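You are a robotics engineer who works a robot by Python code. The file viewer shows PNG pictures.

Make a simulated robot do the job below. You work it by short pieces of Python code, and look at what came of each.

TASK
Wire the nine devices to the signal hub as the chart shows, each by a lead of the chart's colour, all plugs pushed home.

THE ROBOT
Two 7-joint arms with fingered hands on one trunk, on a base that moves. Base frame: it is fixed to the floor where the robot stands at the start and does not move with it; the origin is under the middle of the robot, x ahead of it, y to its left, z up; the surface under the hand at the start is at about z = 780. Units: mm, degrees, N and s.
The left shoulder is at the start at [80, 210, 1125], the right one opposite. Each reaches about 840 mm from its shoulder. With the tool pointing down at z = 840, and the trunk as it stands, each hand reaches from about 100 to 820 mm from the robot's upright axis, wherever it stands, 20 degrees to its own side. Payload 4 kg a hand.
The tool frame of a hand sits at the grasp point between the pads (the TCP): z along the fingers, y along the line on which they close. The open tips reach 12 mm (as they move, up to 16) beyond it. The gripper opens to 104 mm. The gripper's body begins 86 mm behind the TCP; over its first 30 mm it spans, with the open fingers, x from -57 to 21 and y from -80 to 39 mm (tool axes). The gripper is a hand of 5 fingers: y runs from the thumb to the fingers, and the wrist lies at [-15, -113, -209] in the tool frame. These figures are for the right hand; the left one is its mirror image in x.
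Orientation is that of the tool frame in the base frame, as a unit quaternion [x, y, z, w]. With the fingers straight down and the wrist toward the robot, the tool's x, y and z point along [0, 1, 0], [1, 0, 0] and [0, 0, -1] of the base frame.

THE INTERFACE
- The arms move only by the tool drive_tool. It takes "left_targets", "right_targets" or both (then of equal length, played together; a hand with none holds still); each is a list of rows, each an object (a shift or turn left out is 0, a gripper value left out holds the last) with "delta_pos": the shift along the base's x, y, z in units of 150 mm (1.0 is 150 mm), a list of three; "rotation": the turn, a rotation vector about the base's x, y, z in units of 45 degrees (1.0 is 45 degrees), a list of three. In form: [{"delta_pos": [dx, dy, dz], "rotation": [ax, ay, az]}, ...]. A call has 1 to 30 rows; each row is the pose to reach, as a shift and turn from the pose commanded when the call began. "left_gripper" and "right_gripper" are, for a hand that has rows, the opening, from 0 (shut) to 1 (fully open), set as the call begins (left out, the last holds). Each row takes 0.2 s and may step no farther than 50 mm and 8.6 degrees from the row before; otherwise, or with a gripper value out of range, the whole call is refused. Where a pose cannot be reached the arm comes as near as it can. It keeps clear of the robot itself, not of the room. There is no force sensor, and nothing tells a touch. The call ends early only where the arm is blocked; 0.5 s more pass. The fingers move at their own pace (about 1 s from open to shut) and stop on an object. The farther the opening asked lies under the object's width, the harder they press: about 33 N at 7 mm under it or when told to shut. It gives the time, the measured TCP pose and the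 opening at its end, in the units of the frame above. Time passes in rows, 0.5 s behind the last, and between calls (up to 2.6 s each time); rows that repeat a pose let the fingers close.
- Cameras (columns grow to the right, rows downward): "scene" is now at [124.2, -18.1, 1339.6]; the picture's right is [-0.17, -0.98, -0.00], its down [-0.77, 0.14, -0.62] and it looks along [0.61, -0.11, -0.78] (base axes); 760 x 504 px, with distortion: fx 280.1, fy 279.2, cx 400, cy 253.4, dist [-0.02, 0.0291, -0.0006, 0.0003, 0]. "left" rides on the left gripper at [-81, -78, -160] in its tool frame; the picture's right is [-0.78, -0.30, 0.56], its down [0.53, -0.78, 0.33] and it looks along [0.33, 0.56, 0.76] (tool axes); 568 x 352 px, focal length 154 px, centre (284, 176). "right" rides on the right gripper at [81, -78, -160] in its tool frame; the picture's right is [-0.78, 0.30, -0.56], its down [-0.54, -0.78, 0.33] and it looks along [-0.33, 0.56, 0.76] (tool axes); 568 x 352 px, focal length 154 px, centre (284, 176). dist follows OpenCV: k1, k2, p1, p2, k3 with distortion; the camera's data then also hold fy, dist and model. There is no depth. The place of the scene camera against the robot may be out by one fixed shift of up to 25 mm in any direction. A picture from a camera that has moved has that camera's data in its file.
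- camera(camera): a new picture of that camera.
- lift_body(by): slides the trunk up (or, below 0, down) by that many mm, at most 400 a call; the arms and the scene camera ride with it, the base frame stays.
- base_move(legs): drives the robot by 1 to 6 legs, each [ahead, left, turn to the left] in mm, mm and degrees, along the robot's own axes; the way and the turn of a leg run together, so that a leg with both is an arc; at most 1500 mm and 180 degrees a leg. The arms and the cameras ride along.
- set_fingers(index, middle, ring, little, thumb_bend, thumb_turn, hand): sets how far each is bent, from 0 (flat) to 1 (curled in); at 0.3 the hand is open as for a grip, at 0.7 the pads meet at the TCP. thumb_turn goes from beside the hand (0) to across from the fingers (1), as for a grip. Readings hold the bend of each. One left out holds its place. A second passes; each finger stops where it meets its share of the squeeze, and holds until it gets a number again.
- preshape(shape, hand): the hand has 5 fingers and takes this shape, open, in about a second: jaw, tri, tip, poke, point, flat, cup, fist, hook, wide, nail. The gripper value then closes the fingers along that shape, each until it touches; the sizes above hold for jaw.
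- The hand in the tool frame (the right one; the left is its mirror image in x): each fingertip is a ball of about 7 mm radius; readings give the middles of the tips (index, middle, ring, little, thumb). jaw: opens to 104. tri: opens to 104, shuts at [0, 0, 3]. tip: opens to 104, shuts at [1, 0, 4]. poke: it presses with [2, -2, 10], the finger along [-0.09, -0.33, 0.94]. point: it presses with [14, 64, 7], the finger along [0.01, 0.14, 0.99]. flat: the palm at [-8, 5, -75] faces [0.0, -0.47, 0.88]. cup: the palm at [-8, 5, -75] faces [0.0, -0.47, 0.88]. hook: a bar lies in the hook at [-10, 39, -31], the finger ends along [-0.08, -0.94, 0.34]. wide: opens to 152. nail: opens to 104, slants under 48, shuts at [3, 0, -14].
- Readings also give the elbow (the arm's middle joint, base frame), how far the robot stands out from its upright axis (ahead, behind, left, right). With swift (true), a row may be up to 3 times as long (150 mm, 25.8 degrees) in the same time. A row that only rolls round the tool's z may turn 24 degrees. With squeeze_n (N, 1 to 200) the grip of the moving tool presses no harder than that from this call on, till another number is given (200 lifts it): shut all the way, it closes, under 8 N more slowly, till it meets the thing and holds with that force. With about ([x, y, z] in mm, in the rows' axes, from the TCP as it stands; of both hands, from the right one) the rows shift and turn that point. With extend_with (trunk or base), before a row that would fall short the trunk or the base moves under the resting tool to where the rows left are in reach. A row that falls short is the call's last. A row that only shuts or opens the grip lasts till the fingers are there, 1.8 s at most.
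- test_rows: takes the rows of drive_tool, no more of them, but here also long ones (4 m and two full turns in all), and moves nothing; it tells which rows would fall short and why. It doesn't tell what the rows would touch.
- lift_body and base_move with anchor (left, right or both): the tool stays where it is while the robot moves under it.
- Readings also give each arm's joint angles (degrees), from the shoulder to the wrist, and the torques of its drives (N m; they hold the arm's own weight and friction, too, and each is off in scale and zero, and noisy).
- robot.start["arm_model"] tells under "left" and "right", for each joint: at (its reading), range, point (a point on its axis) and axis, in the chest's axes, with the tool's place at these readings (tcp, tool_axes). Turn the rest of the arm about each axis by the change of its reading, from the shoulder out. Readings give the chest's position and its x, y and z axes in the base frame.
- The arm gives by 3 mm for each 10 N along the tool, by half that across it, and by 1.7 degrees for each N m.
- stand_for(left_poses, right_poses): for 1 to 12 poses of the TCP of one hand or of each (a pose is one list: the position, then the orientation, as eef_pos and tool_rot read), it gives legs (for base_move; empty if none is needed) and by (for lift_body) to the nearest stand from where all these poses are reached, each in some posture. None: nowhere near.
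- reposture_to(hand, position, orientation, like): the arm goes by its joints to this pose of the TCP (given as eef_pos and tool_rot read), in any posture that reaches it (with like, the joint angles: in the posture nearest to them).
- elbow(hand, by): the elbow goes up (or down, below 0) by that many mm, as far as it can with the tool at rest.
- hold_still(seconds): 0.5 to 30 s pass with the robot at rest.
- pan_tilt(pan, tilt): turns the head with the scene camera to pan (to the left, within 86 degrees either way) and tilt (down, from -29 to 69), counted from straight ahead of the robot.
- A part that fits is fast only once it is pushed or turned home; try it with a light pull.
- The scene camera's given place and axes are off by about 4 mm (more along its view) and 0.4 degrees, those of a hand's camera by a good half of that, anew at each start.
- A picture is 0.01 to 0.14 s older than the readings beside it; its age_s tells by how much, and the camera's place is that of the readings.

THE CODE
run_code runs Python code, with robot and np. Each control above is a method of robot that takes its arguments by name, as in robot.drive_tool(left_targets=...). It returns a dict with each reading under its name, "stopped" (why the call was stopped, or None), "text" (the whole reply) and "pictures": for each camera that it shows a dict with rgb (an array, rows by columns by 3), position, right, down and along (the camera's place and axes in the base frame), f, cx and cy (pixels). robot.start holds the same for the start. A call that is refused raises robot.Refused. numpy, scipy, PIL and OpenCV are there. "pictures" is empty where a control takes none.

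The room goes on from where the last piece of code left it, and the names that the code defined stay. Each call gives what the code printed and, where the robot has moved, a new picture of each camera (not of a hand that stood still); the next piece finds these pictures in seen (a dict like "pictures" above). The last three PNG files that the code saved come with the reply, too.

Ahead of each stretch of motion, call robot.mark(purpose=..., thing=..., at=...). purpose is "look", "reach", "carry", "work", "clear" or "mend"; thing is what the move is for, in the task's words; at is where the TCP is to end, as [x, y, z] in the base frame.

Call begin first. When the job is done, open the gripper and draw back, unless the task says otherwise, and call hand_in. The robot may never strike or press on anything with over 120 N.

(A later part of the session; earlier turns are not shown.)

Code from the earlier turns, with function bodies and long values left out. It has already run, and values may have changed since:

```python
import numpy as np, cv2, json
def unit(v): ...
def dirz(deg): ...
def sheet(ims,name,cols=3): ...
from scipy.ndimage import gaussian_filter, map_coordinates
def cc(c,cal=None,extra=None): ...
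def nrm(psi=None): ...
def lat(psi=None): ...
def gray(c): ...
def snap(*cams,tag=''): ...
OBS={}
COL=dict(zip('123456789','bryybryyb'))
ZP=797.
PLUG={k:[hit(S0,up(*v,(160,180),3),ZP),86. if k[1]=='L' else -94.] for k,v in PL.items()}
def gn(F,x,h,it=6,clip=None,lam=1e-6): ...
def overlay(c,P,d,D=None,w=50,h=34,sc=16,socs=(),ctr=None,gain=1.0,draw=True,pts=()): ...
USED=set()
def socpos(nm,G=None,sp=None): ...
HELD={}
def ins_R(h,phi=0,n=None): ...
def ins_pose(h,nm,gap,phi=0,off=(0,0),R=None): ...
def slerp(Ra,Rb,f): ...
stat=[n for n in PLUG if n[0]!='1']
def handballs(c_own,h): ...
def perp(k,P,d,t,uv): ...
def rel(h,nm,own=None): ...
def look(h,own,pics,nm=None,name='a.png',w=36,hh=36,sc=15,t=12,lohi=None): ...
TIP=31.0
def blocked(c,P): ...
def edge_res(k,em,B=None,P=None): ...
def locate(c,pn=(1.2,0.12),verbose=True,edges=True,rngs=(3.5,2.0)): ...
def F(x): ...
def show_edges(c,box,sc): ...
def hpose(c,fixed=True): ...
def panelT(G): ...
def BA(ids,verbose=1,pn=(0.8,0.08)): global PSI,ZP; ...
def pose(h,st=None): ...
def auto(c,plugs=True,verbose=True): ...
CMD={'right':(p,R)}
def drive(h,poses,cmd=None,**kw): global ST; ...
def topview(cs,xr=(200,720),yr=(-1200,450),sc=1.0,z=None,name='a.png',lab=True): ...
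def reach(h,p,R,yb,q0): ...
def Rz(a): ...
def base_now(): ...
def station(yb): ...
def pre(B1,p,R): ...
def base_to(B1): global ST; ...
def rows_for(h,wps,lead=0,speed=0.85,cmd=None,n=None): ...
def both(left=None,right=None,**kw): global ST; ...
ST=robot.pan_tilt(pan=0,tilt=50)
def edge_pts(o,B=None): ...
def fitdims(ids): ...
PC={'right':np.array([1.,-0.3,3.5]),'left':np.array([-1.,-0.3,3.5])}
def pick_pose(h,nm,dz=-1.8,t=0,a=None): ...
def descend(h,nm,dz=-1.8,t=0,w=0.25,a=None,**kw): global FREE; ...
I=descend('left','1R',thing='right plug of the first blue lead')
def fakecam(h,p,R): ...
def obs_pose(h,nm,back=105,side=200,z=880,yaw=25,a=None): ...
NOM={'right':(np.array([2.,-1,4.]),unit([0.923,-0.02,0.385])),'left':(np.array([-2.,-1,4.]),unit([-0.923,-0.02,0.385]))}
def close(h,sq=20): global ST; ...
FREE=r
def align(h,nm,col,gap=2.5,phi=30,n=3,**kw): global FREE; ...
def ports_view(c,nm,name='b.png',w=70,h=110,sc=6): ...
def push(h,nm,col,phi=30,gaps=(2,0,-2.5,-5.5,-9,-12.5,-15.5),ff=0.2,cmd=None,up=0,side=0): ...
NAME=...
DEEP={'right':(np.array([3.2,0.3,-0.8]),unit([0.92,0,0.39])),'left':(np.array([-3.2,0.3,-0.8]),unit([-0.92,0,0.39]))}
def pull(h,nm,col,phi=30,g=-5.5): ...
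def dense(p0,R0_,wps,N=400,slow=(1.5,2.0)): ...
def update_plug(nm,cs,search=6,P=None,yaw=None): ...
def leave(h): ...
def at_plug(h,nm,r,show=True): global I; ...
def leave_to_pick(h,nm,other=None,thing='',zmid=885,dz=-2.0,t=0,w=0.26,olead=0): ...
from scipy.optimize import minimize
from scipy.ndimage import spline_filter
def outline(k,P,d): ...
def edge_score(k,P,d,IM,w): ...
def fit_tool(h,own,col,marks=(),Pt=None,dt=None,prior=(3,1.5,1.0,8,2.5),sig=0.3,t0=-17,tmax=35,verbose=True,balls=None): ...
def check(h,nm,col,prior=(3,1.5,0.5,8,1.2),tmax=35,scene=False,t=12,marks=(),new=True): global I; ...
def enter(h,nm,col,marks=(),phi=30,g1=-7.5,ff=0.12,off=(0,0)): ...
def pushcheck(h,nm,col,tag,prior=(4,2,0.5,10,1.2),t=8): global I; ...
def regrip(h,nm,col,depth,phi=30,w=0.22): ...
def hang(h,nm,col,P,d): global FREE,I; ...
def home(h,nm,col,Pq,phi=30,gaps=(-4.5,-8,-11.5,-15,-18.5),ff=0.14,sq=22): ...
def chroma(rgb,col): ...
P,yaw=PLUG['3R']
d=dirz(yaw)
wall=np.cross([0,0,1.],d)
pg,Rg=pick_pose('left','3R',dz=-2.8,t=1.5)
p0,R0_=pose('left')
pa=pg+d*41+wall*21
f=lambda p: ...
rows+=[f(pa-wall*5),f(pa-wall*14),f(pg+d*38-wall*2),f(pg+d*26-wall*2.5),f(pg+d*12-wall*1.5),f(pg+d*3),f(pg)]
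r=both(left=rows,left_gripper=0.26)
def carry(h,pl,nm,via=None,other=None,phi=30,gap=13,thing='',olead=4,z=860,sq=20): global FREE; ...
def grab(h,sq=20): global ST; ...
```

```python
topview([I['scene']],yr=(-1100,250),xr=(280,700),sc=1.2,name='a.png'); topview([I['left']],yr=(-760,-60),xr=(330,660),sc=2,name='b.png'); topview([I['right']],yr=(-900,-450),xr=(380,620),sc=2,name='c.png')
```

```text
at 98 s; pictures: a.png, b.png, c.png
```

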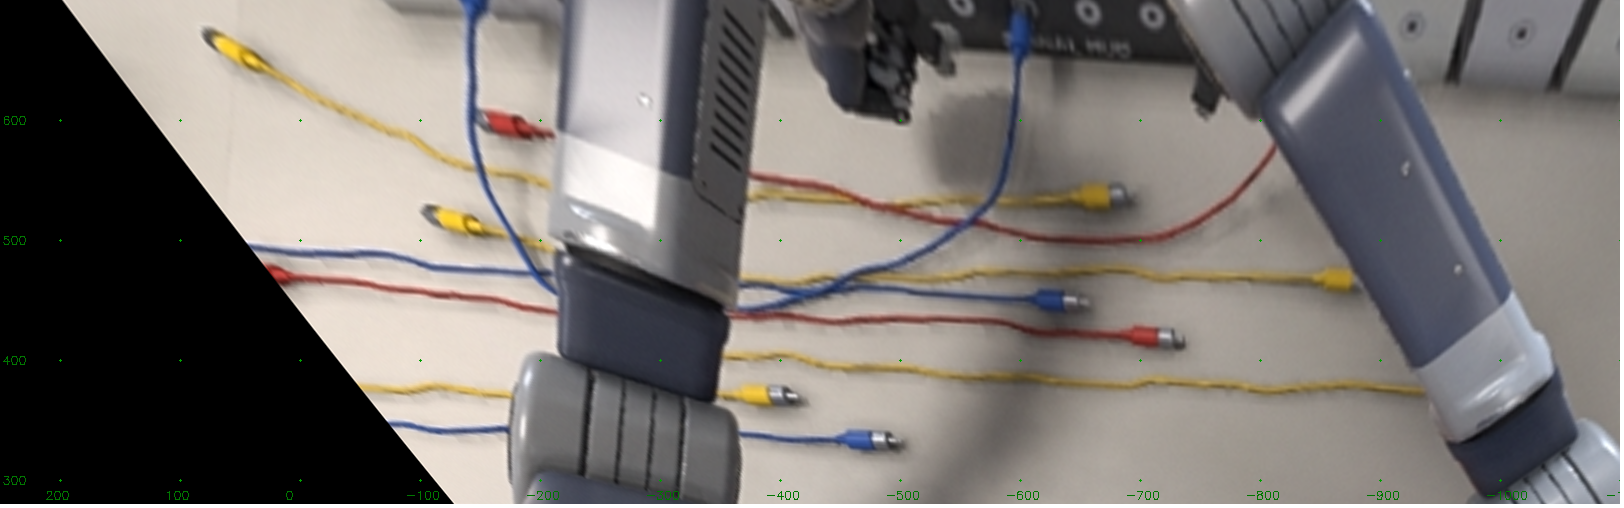

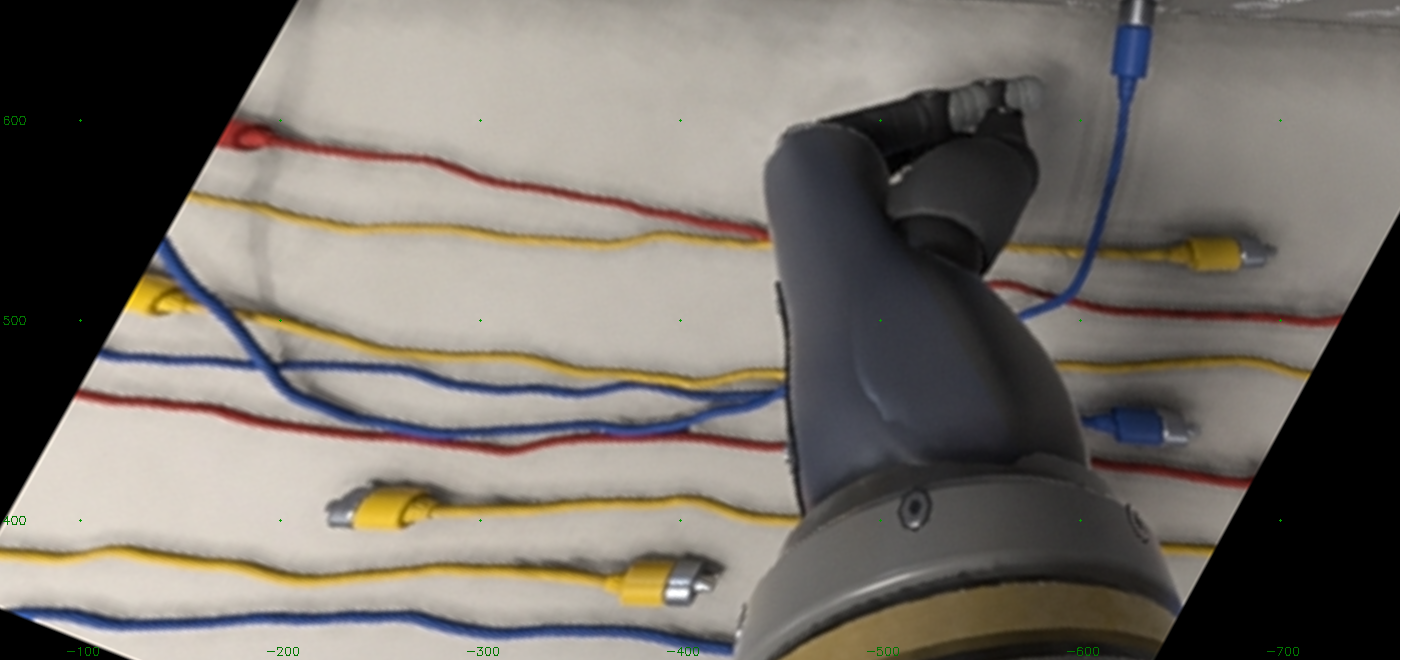

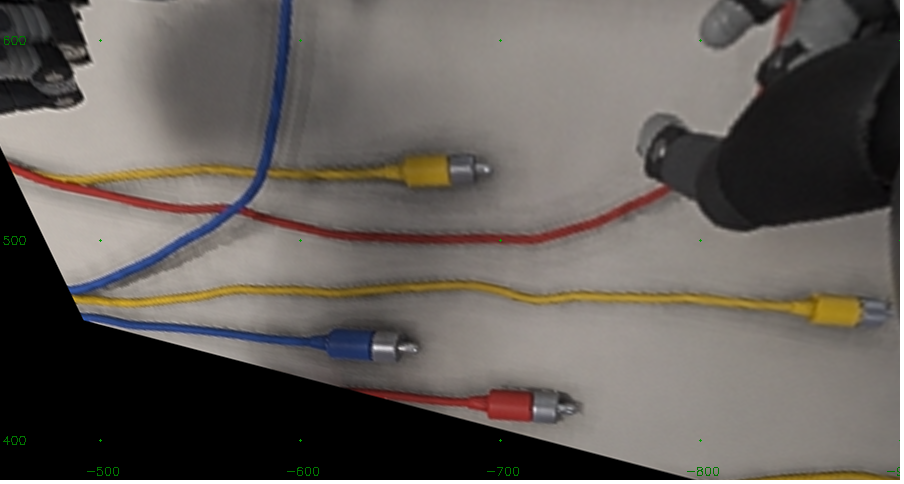

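```python
for n in('3L',):
    if n in stat: stat.remove(n)
update_plug('3R',[I['right'],I['left']],4,P=np.array([535,-664,ZP]),yaw=-92)
def free_to_pick(h,nm,thing,dz=-1.5,t=-1.0,w=0.26,other=None,olead=0,purpose='reach',zmid=885,back=25,lift=35):
    p0,R0_=pose(h); pg,Rg=pick_pose(h,nm,dz,t); p2=p0-nrm()*back+[0,0,lift]; p3=pg+[0,0,55]; pm=(p2+p3)/2; pm[2]=max(zmid,pm[2])
    wp=([(p2,slerp(R0_,Rg,.1)),(pm,slerp(R0_,Rg,.55))] if lift else [])+[(p3,slerp(R0_,Rg,.98)),(pg+[0,0,25],Rg),(pg,Rg)]
    a={h:rows_for(h,wp,speed=0.95),h+'_gripper':w}
    if other is not None: o='left' if h=='right' else 'right'; a[o]=rows_for(o,other,lead=olead,speed=0.7)
    robot.mark(purpose=purpose,thing=thing,at=pg.round(1).tolist())
    r=both(**a); CMD[h]=(pg,Rg); at_plug(h,nm,r)
free_to_pick('left','3R','right plug of the first yellow lead',purpose='mend')
```

```text
3R [ 533.98 -664.33  789.29] -88.6 q 0.096 moved [ 11.66 -22.73]
rows 17 t 101.6 None left [530.9, -659.7, 793.4] w 25.9 q [ 56.  48. -78.  89.  45. -56.  38.] el [ 161. -412.  920.]
pinch-plug along,side,up [-3.38 -3.82  0.15] tips [0.2, 21.2, 5.1] [-0.9, -21.8, 3.0] tq [-0.84, 6.25, 3.2, 3.73, -0.2, 0.08, -0.39]
at 102 s; pictures: scene, left, a.png
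```

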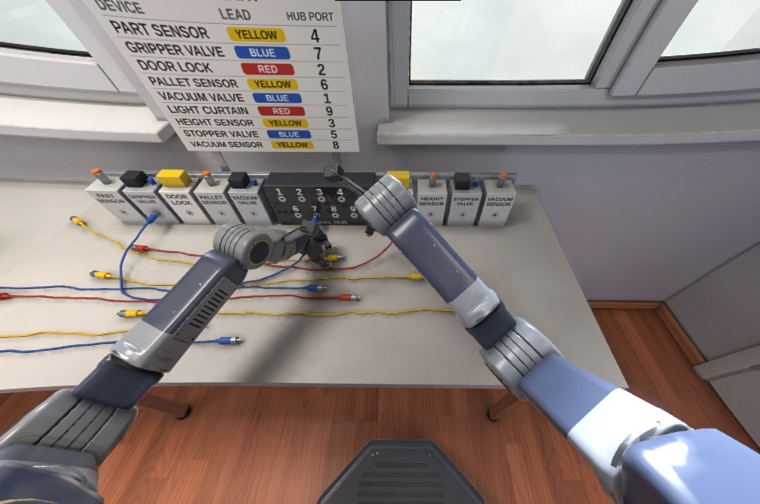

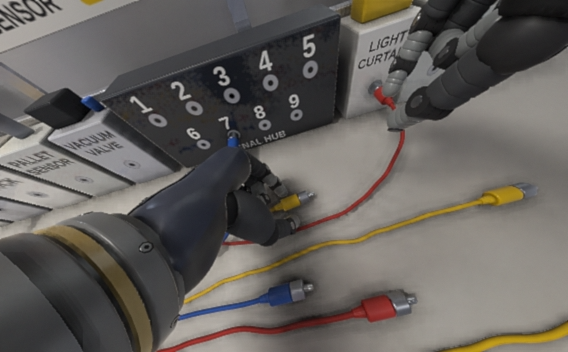

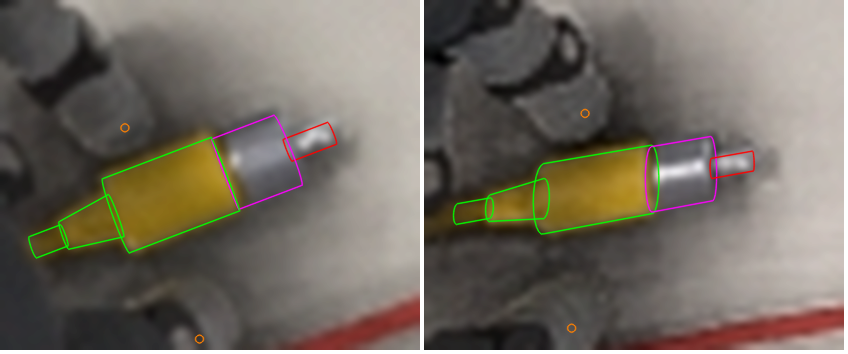

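```python
def centre(h,nm,t=-1.0,dz=-0.8):
    global ST
    p,R=pose(h); P,yaw=PLUG[nm]; dp=P+dirz(yaw)*t+[0,0,dz]-(p+R@PC[h]); r=drive(h,[(p+dp,R)]); print(dp,r[h+'_joint torques'])
centre('left','3R'); grab('left',11)
pc,Rc=CMD['left']; robot.mark(purpose='carry',thing='yellow plug to hub port 6',at=socpos('P6').round(1).tolist())
r=drive('left',[(pc+[0,0,z],Rc) for z in(3,10,18,25)],cmd=CMD['left'])
def held_look(h,col):
    global I
    o='left' if h=='right' else 'right'; I=snap(h,o,tag='held')
    for c in I.values(): auto(c,verbose=False)
    HELD[h]=fit_tool(h,I[h],col,Pt=NOM[h][0],dt=NOM[h][1],prior=(3,1.5,0.5,8,1.2)); look(h,I[h],[I[h],I[o]],None,w=56,hh=40,sc=9,t=6)
held_look('left','y')
```

```text
left t 102.3 None w 26.9 tips [0.2, 21.2, 5.1] [0.0, -23.7, 4.4] F [  8.14  -5.06 -12.91]
[ 3.87 -2.28 -0.95] [-1.81, 5.72, 2.49, 2.49, -0.37, 0.03, -0.34]
closed w 13.5 [-0.5, 11.7, 3.5] [-0.8, -20.6, 4.0]
left t 104.3 None w 1.2 tips [-1.4, 9.1, 5.3] [0.4, -14.6, 3.5] F [ 1.53 -2.67 -0.91]
dx [ 1.25 -2.42 -0.13 -7.27  0.04] P [-3.28 -1.62  4.87] d [-92.18  -4.69  38.49] tip [-31.85  -3.07  16.81] score 7.2 marks []
at 104 s; pictures: scene, left, a.png
```

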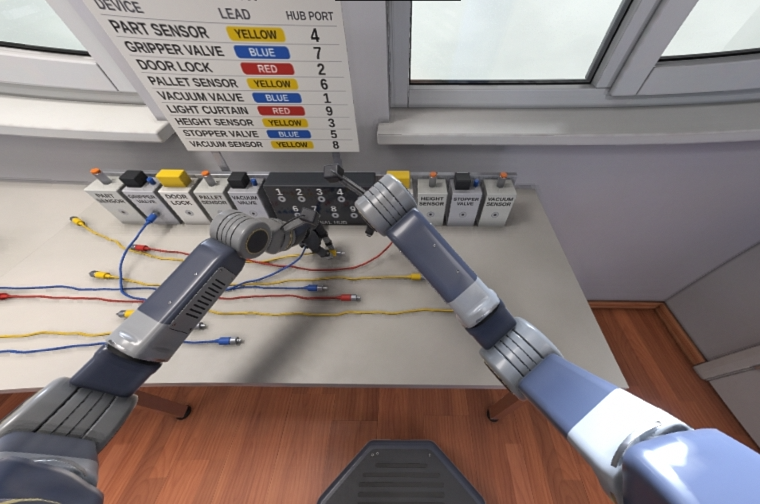

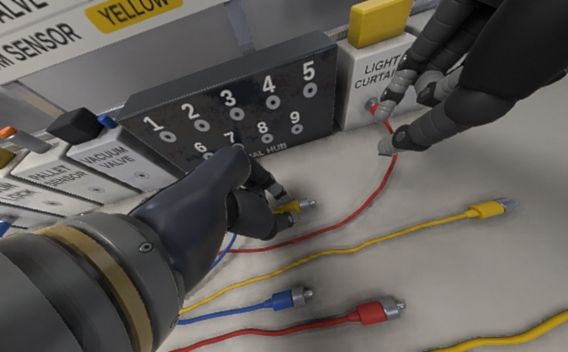

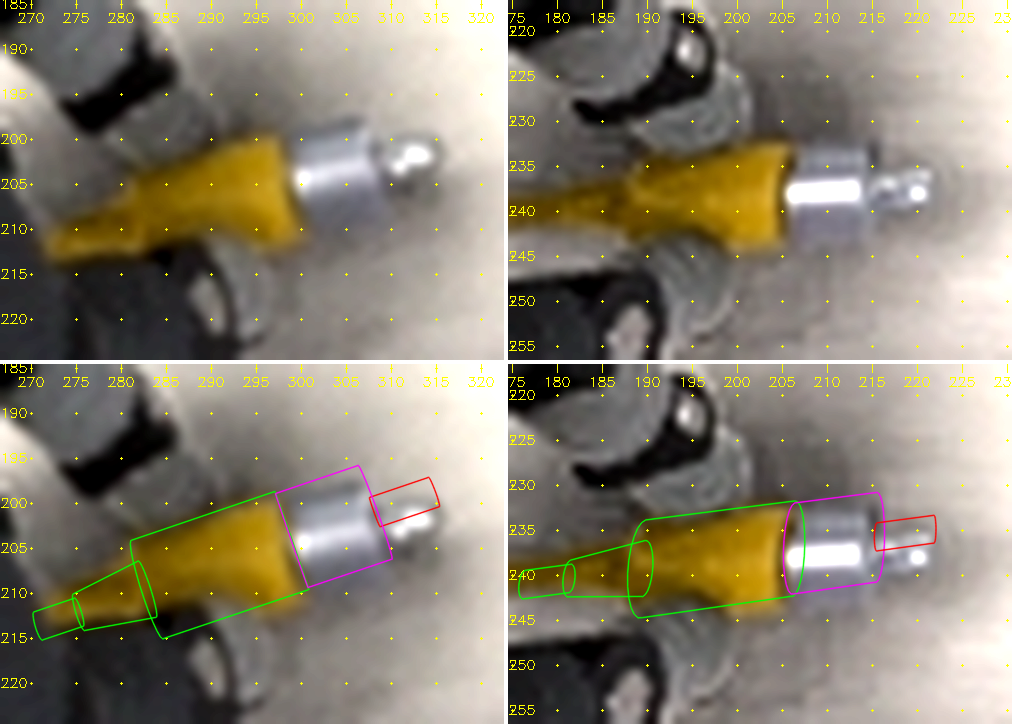

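```python
def IMs(c,col): return (spline_filter(np.log(gray(c)+20)),spline_filter(chroma(c['rgb'],col)/(gaussian_filter(c['rgb'].max(2).astype(float),1.0)+25)))
def fit_tool(h,own,col,marks=(),Pt=None,dt=None,prior=(3,1.5,1.0,8,2.5),sig=0.3,t0=-17,tmax=35,verbose=True,balls=None,others=()):
    Pt=HELD[h][0] if Pt is None else np.array(Pt,float); dt=unit(HELD[h][1] if dt is None else dt); p,R=hpose(own)
    a=unit(np.array([0,1.,0])-dt*dt[1]); b=np.cross(dt,a); balls=handballs(own,h) if balls is None else balls
    un=lambda x:(Pt+dt*x[0]+a*x[1]+b*x[2],unit(dt+a*np.tan(np.radians(x[3]))+b*np.tan(np.radians(x[4]))))
    MK=[(hpose(o),cc(c),t,uv) for o,c,t,uv in marks]; V=[]
    for c in [own]+list(others):
        k=cc(c); X=outline(k,p+R@Pt,R@dt)[0]; w=((X-p-R@Pt)@(R@dt)<tmax).astype(float); D=(X-k['position'])/np.linalg.norm(X-k['position'],axis=1)[:,None]
        for Q,r in balls: w*=np.linalg.norm(np.cross(D,Q-k['position']),axis=1)>r
        V.append((k,IMs(c,col),w))
    pr=np.array(prior,float)
    def cost(x,nv=9):
        P,d=un(x); return -sum(edge_score(k,p+R@P,R@d,IM,w) for k,IM,w in V[:nv])+0.25*((x/pr)**2).sum()+0.5*sum((perp(kk,pp+RR@P,RR@d,t,uv)/sig)**2 for (pp,RR),kk,t,uv in MK)
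    cand=sorted([(cost(np.array([u,v,0,y,0.]),1),u,v,y) for u in np.arange(-1.5,1.6,.5)*pr[0] for v in np.arange(-5,5.1,1) for y in np.arange(-15,15.1,3.75)])[:4]; best=None
    for _,u,v,y in cand:
        x0=np.array([u,v,0,y,0.]); r=minimize(cost,x0,method='Nelder-Mead',options=dict(initial_simplex=np.r_[[x0],x0+np.diag([.6,.5,.6,1.5,1.5])],xatol=.02,fatol=.003,maxfev=500))
        if best is None or r.fun<best.fun: best=r
    x=best.x; P,d=un(x)
    if verbose: print('dx',x,'P',P,'d',d*100,'tip',P+TIP*d,'score',round(-best.fun,1),*(['marks',np.array([perp(kk,pp+RR@P,RR@d,t,uv) for (pp,RR),kk,t,uv in MK])] if MK else []))
    return P,d
HELD['left']=fit_tool('left',I['left'],'y',Pt=NOM['left'][0]+[0,-2,0],dt=NOM['left'][1],prior=(3,3,2,10,4),others=[I['right']]); look('left',I['left'],[I['left'],I['right']],None,w=56,hh=36,sc=9,t=6)
print(ST['left_bend'],ST['left_width'],ST['left_fingertips'])
```

```text
dx [  1.14  -2.1   -0.74 -17.65  -1.35] P [-2.92 -3.3   5.39] d [-88.97 -22.59  39.66] tip [-30.5  -10.31  17.68] score 19.5
[0.65, 0.98, 1.0, 1.0, 0.68, 1.0] 1.2 [[-1.4, 9.1, 5.3], [9.4, -2.7, -54.6], [24.6, -6.2, -63.1], [36.4, -7.4, -68.6], [0.4, -14.6, 3.5]]
at 104 s; pictures: a.png
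```

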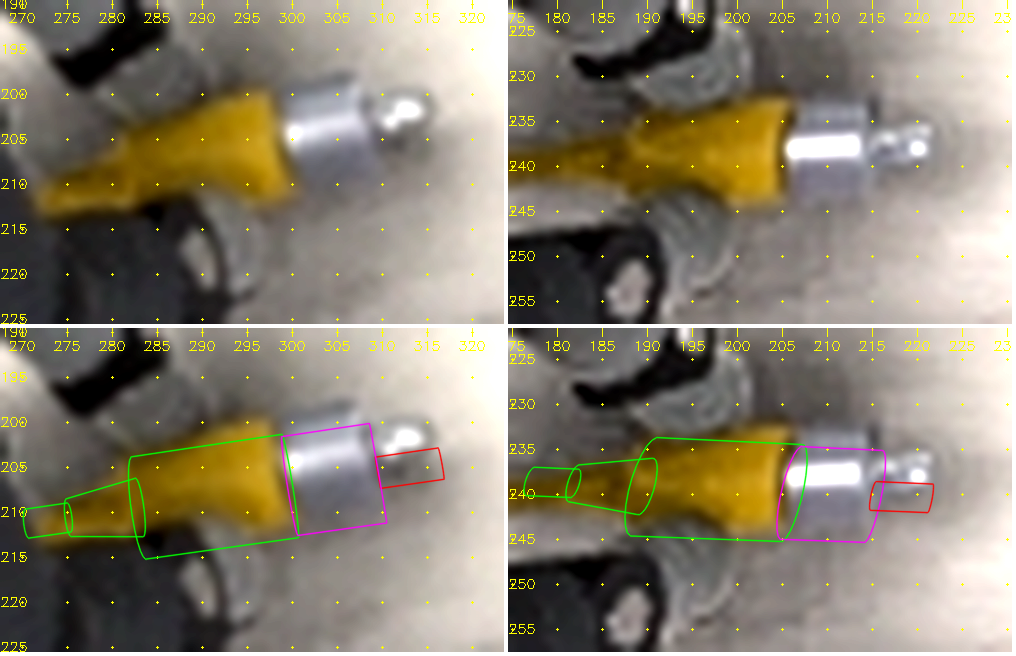

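```python
def IMs(c,col):
    G=gray(c); bg=cv2.medianBlur(np.clip(G,0,255).astype(np.uint8),31).astype(float); rgb=c['rgb'].astype(float); sat=rgb.max(2)-rgb.min(2)
    hl=((G>bg*1.3+8)|(G>238))&(sat<45); hl=cv2.dilate(hl.astype(np.uint8),np.array([[0,1,0],[1,1,1],[0,1,0]],np.uint8))>0; G2=np.where(hl,np.minimum(G,bg*0.75),G)
    return spline_filter(np.log(G2+20)),spline_filter(chroma(c['rgb'],col)/(gaussian_filter(rgb.max(2),1.0)+25))
print(fit_tool('left',I['left'],'y',Pt=NOM['left'][0],dt=NOM['left'][1],prior=(3,3,0.5,10,1.2)))
mk=[(I['left'],I['left'],t,uv) for t,uv in((28,(312.5,202.2)),(16,(303.5,204.3)),(-1,(290,207)),(-17,(277,210.8)))]+[(I['left'],I['right'],t,uv) for t,uv in((28,(218.5,237.7)),(16,(210,238.2)),(0,(197,238.6)),(-15,(184,239.5)))]
HELD['left']=fit_tool('left',I['left'],'y',marks=mk,Pt=NOM['left'][0],dt=NOM['left'][1],prior=(3,3,1.5,10,3))
def carry_on(h,col,nm,via,other=None,phi=30,gap=13,thing='',olead=2,speed=0.85):
    global FREE
    p0,Ra=pose(h); p1,Rb=ins_pose(h,nm,gap,phi); pe=p1-nrm()*22+[0,0,4]
    wps=[(np.array(v,float),slerp(Ra,Rb,f)) for v,f in via]+[(pe,Rb),(p1,Rb)]
    rows=rows_for(h,wps,speed=speed); a={h:rows}; o='left' if h=='right' else 'right'
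    if other is not None: a[o]=rows_for(o,other,lead=olead,n=len(rows)-olead)
    t=robot.test_rows(**{k+'_targets':(a[k]) for k in('left','right') if k in a})['text']
    if not t.startswith('every row'): print(t); return
    robot.mark(purpose='carry',thing=thing or 'plug to '+NAME[nm],at=p1.round(1).tolist())
    r=both(**a); FREE=r; check(h,nm,col)
carry_on('left','y','P6',[([538,-645,848],0.3),([558,-585,858],0.8)],thing='yellow plug to hub port 6')
```

```text
dx [-0.25 -0.19 -0.04 -1.57 -0.4 ] P [-1.76  0.49  4.15] d [-91.85   5.27  39.19] tip [-30.24   2.12  16.29] score 8.5
(array([-1.76,  0.49,  4.15]), array([-0.92,  0.05,  0.39]))
dx [  1.69  -3.6    1.23 -12.8    1.26] P [-4.29 -2.76  3.82] d [-92.11 -14.28  36.22] tip [-32.85  -7.18  15.05] score 2.5 marks [ 0.33  0.21 -0.41  0.17 -0.02  0.08 -0.14  0.14]
rows 19 t 108.6 None left [612.0, -560.9, 821.5] w 1.2 q [ 30.  60. -51.  61.  31. -94. 120.] el [ 263. -469.  966.]
fix [ 1.39 -0.82 -0.87] [-0.77 -0.09 -0.22] tips [-1.7, 7.1, 4.6] [-1.3, -15.1, 4.3] w 1.2
dx [0.29 0.07 0.13 1.03 0.36] P [-4.62 -2.73  3.81] d [-92.56 -12.5   35.72] tip [-33.32  -6.61  14.88] score 18.0
P6 tip along,left,up [-10.96  -0.73  -0.74] yaw 0.6 pitch -0.5
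obs px [129.82 162.46] per mm: along [ 0.24 -0.53] left [-0.78 -0.01] up [-0.41 -0.38]
at 109 s; pictures: scene, left, a.png
```

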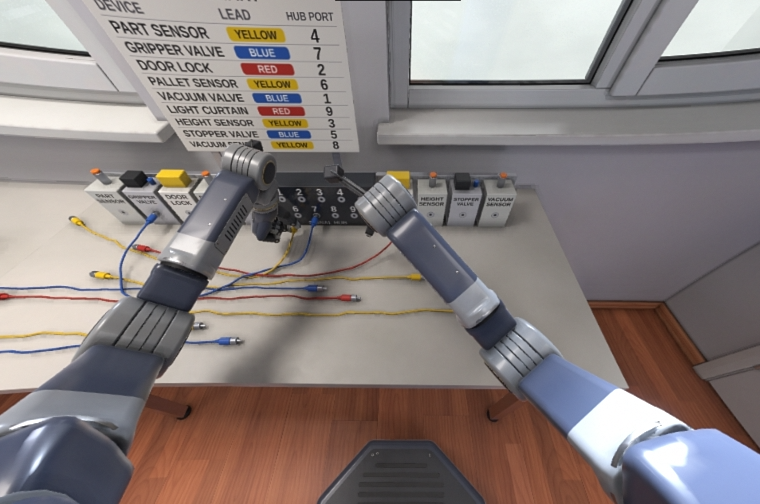

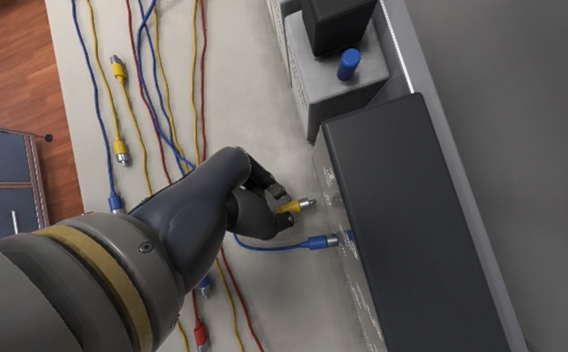

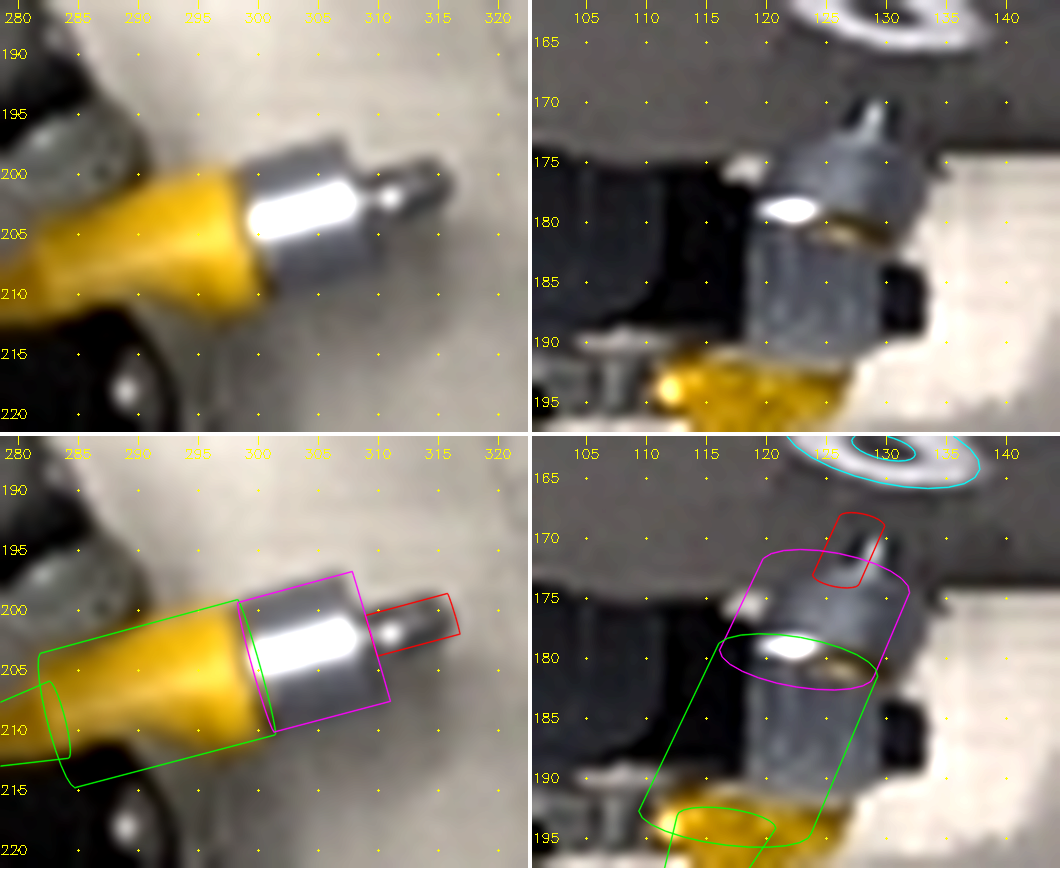

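```python
ports_view(I['left'],'P6',w=70,h=120,sc=5); print(np.sqrt(np.diag(I['left']['C'])),[k[1] for k in OBS if k[0]==I['left']['id']],[k[1] for k in OBS if k[0]==I['right']['id']],len(I['left']['em']['idx']))
check('left','P6','y',new=False,marks=[(28.5,(129.0,171.2)),(17,(125.8,177.5)),(-8,(118.8,194))])
```

```text
[0.35 0.38 0.51 0.11 0.09 0.06] ['9R'] ['P3', 'P4', 'P5', 'P8', 'P9', '4R'] 148
dx [-0.79 -2.25 -1.12 -1.47  0.54] P [-3.23 -4.87  4.47] d [-92.57 -15.04  34.71] tip [-31.92  -9.54  15.23] score 6.6 marks [ 0.14 -0.22  0.09]
P6 tip along,left,up [-11.72  -3.8    0.06] yaw -0.4 pitch 0.7
obs px [129.82 162.46] per mm: along [ 0.24 -0.53] left [-0.78 -0.01] up [-0.41 -0.38]
at 109 s; pictures: b.png, a.png
```

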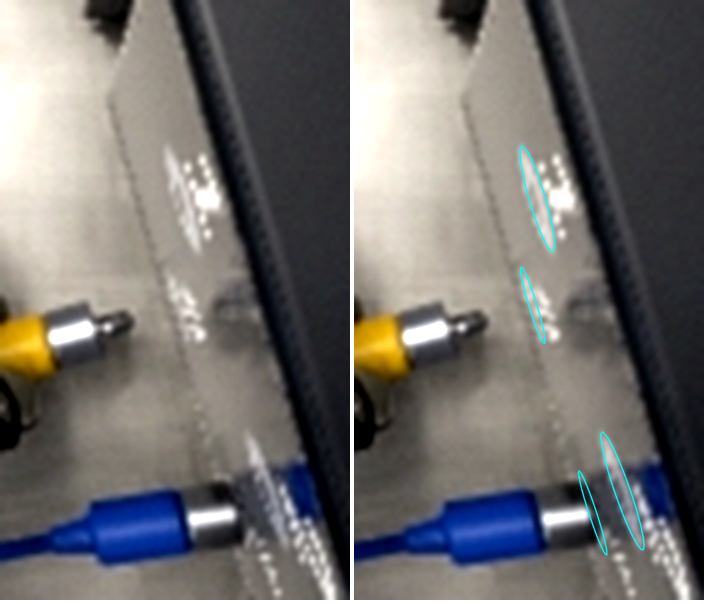

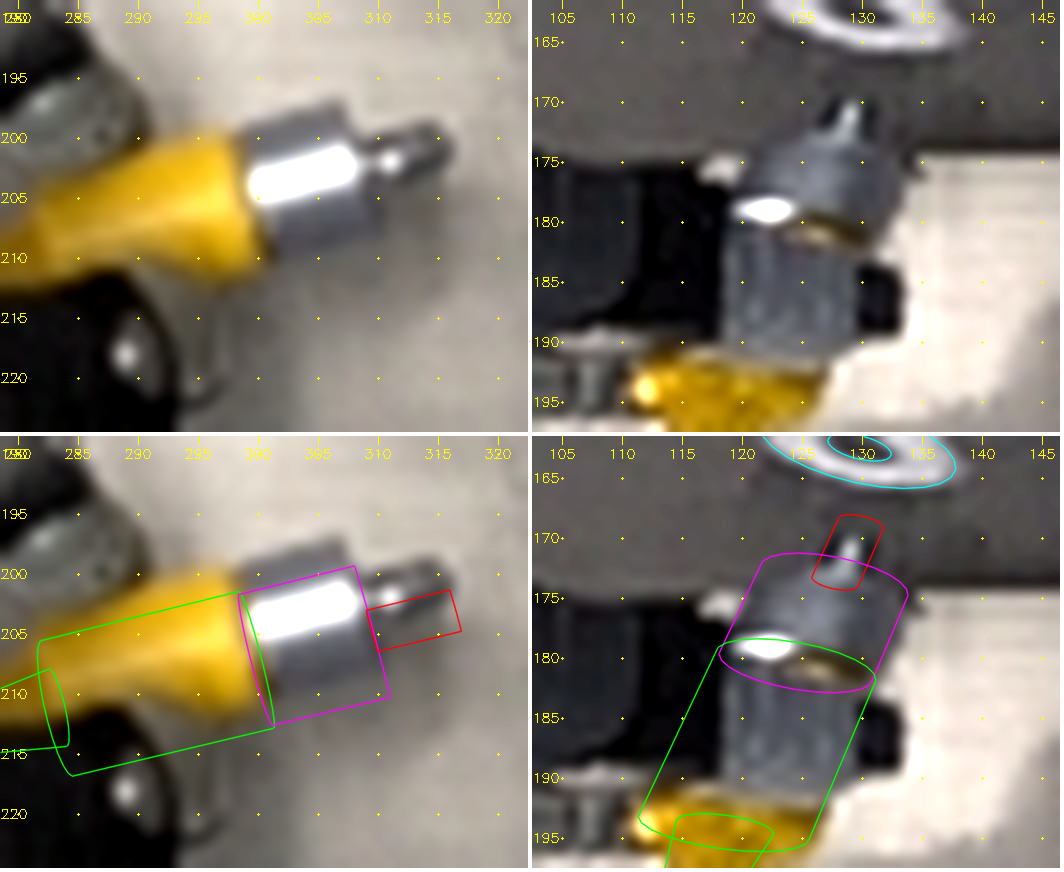

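```python
def depth_fit(h,own,obs,marks,sig=0.35,prior=(3,3.5)):
    """move the held plug along the own camera's lines of sight so that it meets the marks in the other picture"""
    p,R=hpose(own); P,d=p+R@HELD[h][0],R@HELD[h][1]; o=cc(own)['position']; A_,B_=P,P+25*d; k=cc(obs)
    def un(x):
        a=A_+unit(A_-o)*x[0]; b=B_+unit(B_-o)*(x[0]+25*np.radians(x[1])); return a,unit(b-a)
    x,f,C=gn(lambda x:np.r_[[perp(k,*un(x),t,uv)/sig for t,uv in marks],x/np.array(prior)],np.zeros(2),np.array(0.05))
    P,d=un(x); HELD[h]=(R.T@(P-p),R.T@d); print('depth',x,'res',f[:-2]*sig,'P',HELD[h][0],'d',HELD[h][1]*100)
def enter(h,nm,col,marks=(),phi=30,g1=-7.0,ff=0.12,off=(0,0)):
    o='left' if h=='right' else 'right'
    if marks: depth_fit(h,I[h],I[o],marks)
    g0=-rel(h,nm,I[h])[0]; p0,R0_=pose(h); sg=1 if h=='right' else -1; P=lambda g:ins_pose(h,nm,g,phi,off=(off[0]+sg*ff*max(0,-g-2),off[1]))
    ps=[]
    if g0>5: pa,Ra=P(max(g0*0.55,4)); ps+=[((p0+pa)/2,slerp(R0_,Ra,.5)),(pa,Ra)]
    ps+=[P(g) for g in(min(3,g0),1,-1.5,-4.5,g1)]; USED.add(nm)
    robot.mark(purpose='work',thing='plug into '+NAME[nm],at=ins_pose(h,nm,-8.5,phi)[0].round(1).tolist())
    drive(h,ps); return pushcheck(h,nm,col,'enter',t=14)
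HELD['left']=(np.array([-4.62,-2.73,3.81]),unit([-92.56,-12.5,35.72]))
e=enter('left','P6','y',marks=[(28.5,(129.0,171.2)),(17,(125.8,177.5)),(-8,(118.8,194))])
```

```text
depth [2.8  0.08] res [ 0.16 -0.2   0.1 ] P [-3.51 -1.68  6.16] d [-92.5  -12.43  35.9 ]
P6 tip along,left,up [-11.3   -1.15  -3.56] yaw 0.6 pitch -0.6
left t 110.5 None w 0.7 tips [-0.7, 8.5, 5.5] [1.3, -14.1, 3.9] F [ 3.93 -0.37  1.37]
hand: P6 tip along,left,up [ 4.8  -0.79  0.8 ] yaw 0.3 pitch -0.3
dx [-1.94  0.1   0.03  0.97  0.35] P [-1.74 -1.34  5.45] d [-92.91 -10.74  35.4 ] tip [-30.54  -4.67  16.42] score 10.6
plug: P6 tip along,left,up [ 2.85 -0.15  0.68] yaw 1.3 pitch -0.5
at 110 s; pictures: scene, left, a.png
```

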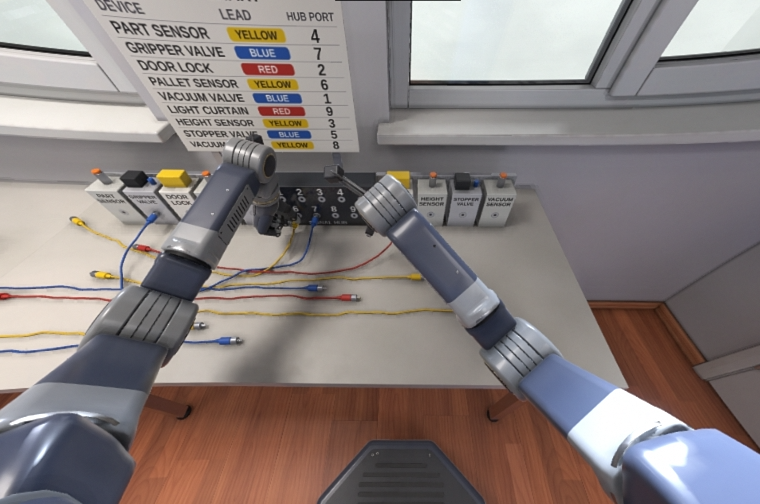

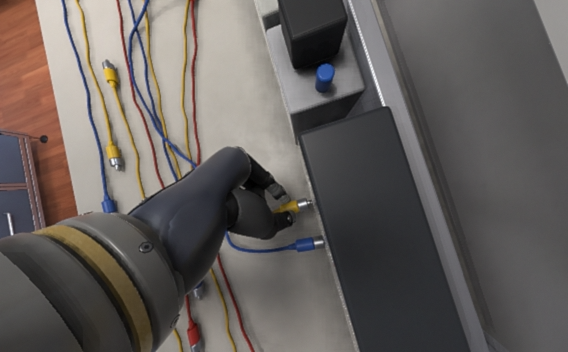

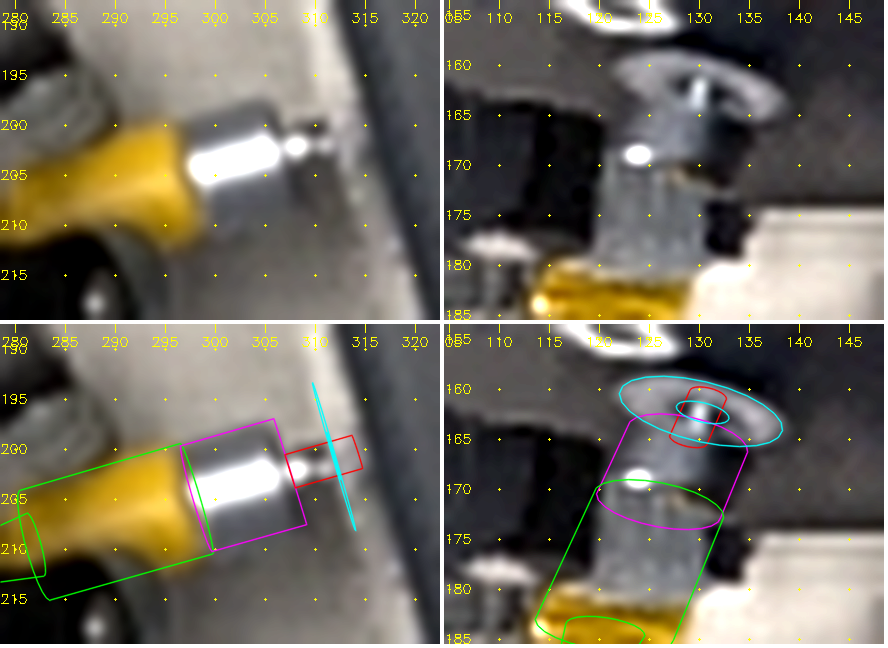

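```python
import inspect
robot.mark(purpose='work',thing='yellow plug into hub port 6',at=ins_pose('left','P6',-8.5,30)[0].round(1).tolist())
Pq,dq=regrip('left','P6','y',2.8)
```

```text
left t 112.6 None w 23.4 tips [0.3, 18.5, 4.2] [-0.3, -19.3, 2.7] F [ 1.29 -0.3  -0.59]
dx [-0.12 -2.03  0.02  4.22  0.23] P [-1.38 -1.93 -1.02] d [-93.29   4.68  35.72] tip [-30.29  -0.48  10.05] score 12.9
P6 tip along,left,up [2.59 0.29 0.1 ] body [-28.34  -1.75  -0.09] yaw 3.8 pitch 0.4
at 113 s; pictures: scene, left, b.png
```

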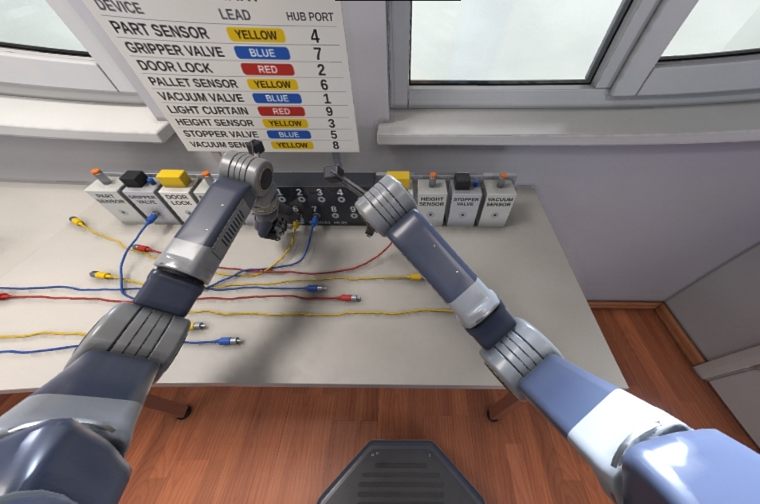

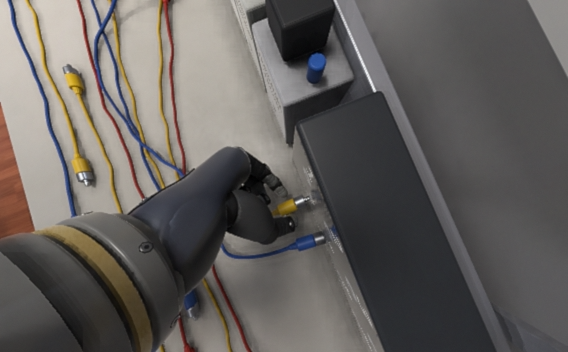

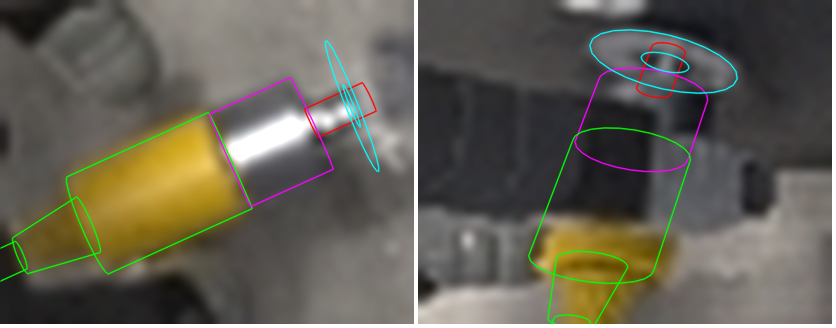

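```python
o_=home('left','P6','y',Pq)
print(o_)
```

```text
left t 114.7 None w 10.8 tips [-1.8, 12.5, 3.5] [6.0, -9.6, 1.6] F [12.43 -3.21  2.72]
hand: P6 tip along,left,up [ 9.29  0.12 -0.92] yaw 0.2 pitch -1.0
dx [-6.08  1.04  0.05 -3.6   0.32] P [ 4.2   1.34 -3.44] d [-92.1   -6.29  38.44] tip [-24.35  -0.61   8.47] score 9.6
plug: P6 tip along,left,up [ 3.16 -0.57 -0.16] yaw -2.8 pitch 1.1
[ 3.16 -0.57 -0.16]
at 115 s; pictures: scene, left, a.png
```

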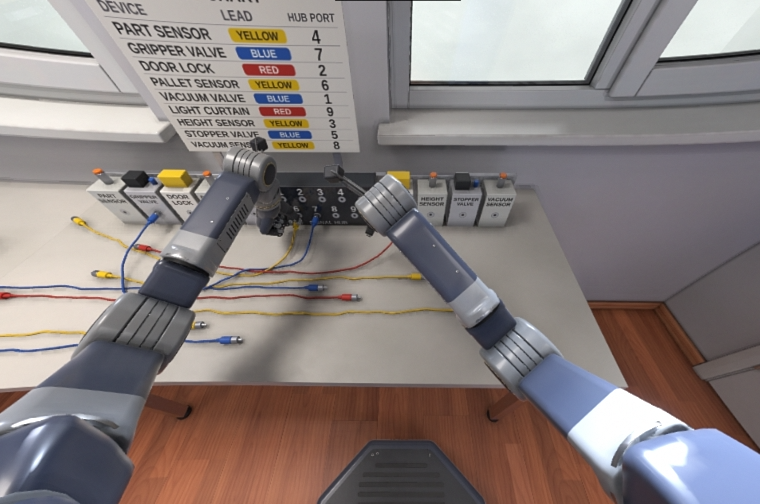

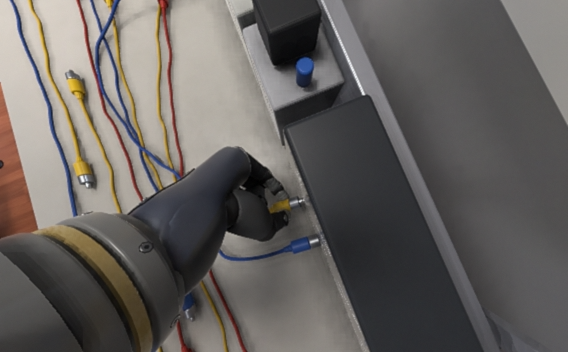

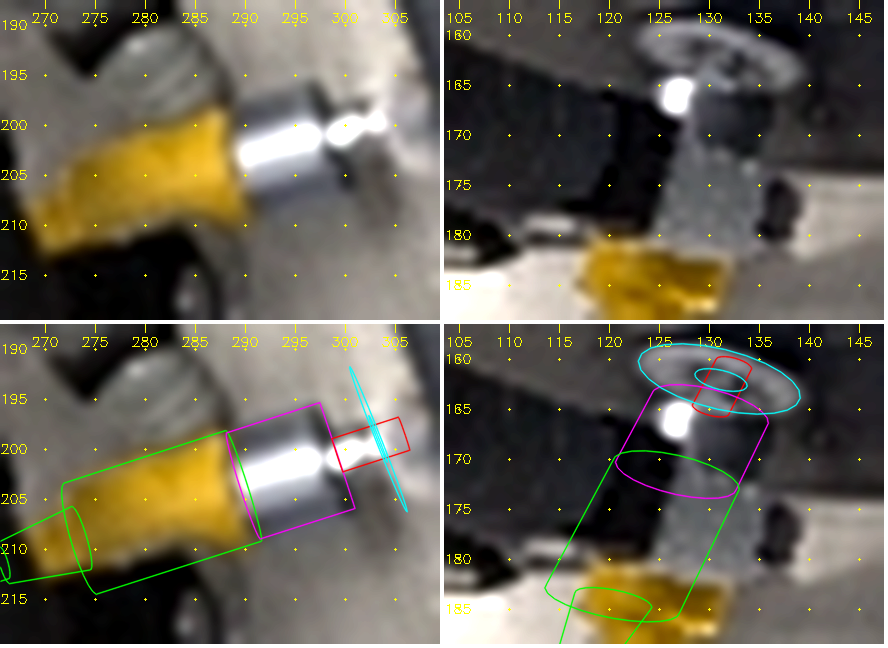

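```python
h='left'
drive(h,[ins_pose(h,'P6',g,30,off=(-0.14*(-g-2),0)) for g in(-20.5,-22.5)],cmd=CMD[h])
o_=pushcheck(h,'P6','y','push',prior=(7,2,0.5,10,1.2))
```

```text
left t 115.4 None w 10.3 tips [-1.8, 12.5, 3.5] [8.1, -9.5, 0.7] F [13.51 -5.54  1.62]
hand: P6 tip along,left,up [12.69  0.19 -0.7 ] yaw 0.1 pitch -0.9
dx [-9.35  1.53  0.06 -4.61  0.24] P [ 7.21  1.83 -4.72] d [-91.93  -8.04  38.52] tip [-21.29  -0.66   7.22] score 8.2
plug: P6 tip along,left,up [ 3.25 -0.56  0.1 ] yaw -3.8 pitch 1.6
at 115 s; pictures: scene, left, a.png
```

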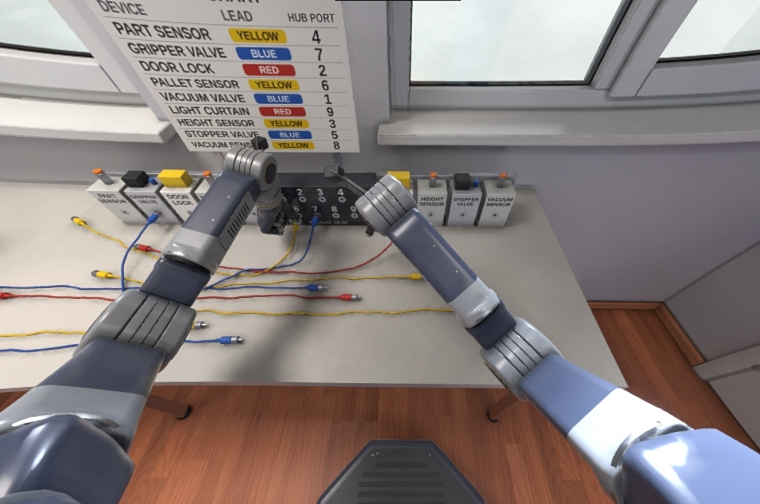

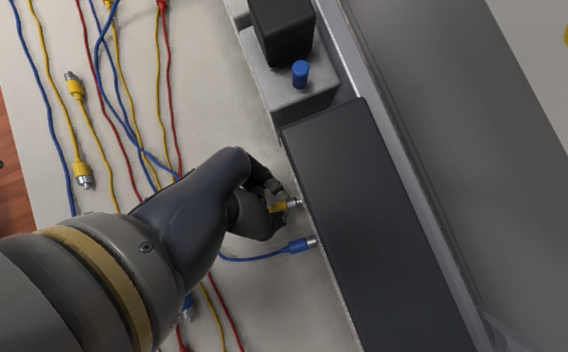

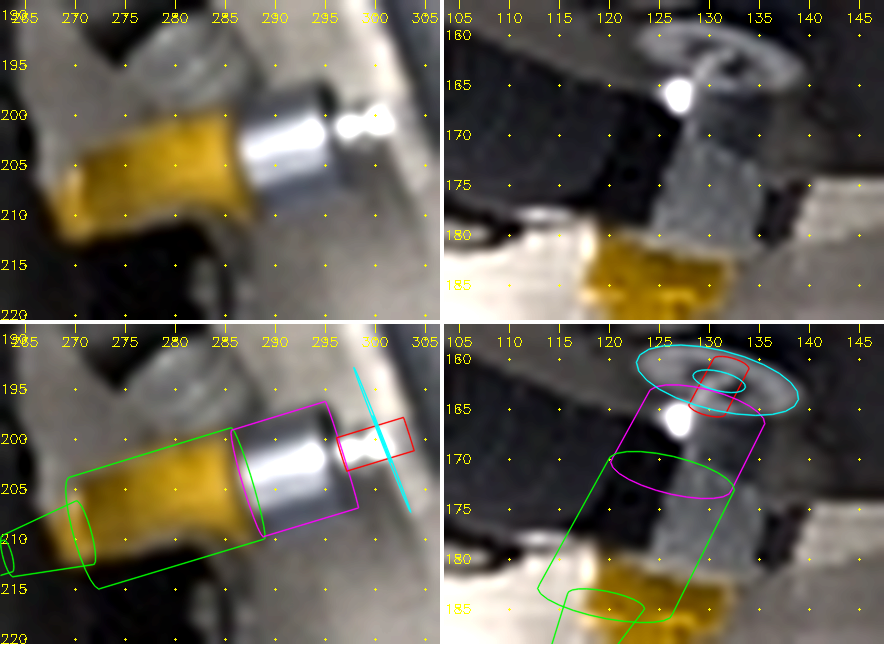

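```python
print(PC,NOM,DEEP)
BM={'left':np.array([-1.3,0,3.0]),'right':np.array([1.3,0,3.0])}
def sh_pose(h,nm,depth,phi=30,off=(0,0),tb=-17.5):
    """pinch behind the shoulder of a plug whose pin is `depth` in"""
    R=ins_R(h,phi); Q=socpos(nm)+nrm()*(depth-TIP+tb)+lat()*off[0]+np.array([0,0,off[1]]); return Q-R@BM[h],R
h='left'
robot.mark(purpose='work',thing='yellow plug into hub port 6',at=sh_pose(h,'P6',8.5)[0].round(1).tolist())
drive(h,[ins_pose(h,'P6',g,30,off=(o,0)) for g,o in((-17,-1.8),(-14,-1.0))],cmd=CMD[h])
pc,Rc=CMD[h]; pg,Rg=sh_pose(h,'P6',3.0,tb=-18.5)
drive(h,[(pc,Rc),(pc+(pg-pc)*.35,Rg),(pc+(pg-pc)*.75,Rg),(pg,Rg)],cmd=CMD[h],left_gripper=0.2)
I=snap('left','right',tag='behind P6')
for c in I.values(): auto(c,verbose=False)
p,R=pose(h); ft=[p+R@np.array(ST[h+'_fingertips'][i]) for i in(0,4)]
Pq=socpos('P6')-nrm()*28
sheet([overlay(cc(I[c]),Pq,nrm(),w=64,h=48,sc=8,pts=ft,gain=1.4) for c in('left','right')],'a.png',2)
```

```text
{'right': array([ 1. , -0.3,  3.5]), 'left': array([-1. ,  0.5,  3.5])} {'right': (array([ 2., -1.,  4.]), array([ 0.92, -0.02,  0.38])), 'left': (array([-2. ,  0.7,  4.2]), array([-0.92,  0.08,  0.38]))} {'right': (array([ 3.2,  0.3, -0.8]), array([0.92, 0.  , 0.39])), 'left': (array([-3.2,  0.3, -0.8]), array([-0.92,  0.  ,  0.39]))}
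left t 116.0 None w 10.3 tips [-0.8, 11.5, 3.4] [6.5, -10.1, 1.4] F [ 3.63 -5.29  3.06]
left t 117.9 None w 22.7 tips [-0.3, 17.8, 3.9] [1.2, -19.2, 2.5] F [ 0.04 -0.06 -0.77]
at 118 s; pictures: scene, left, a.png
```

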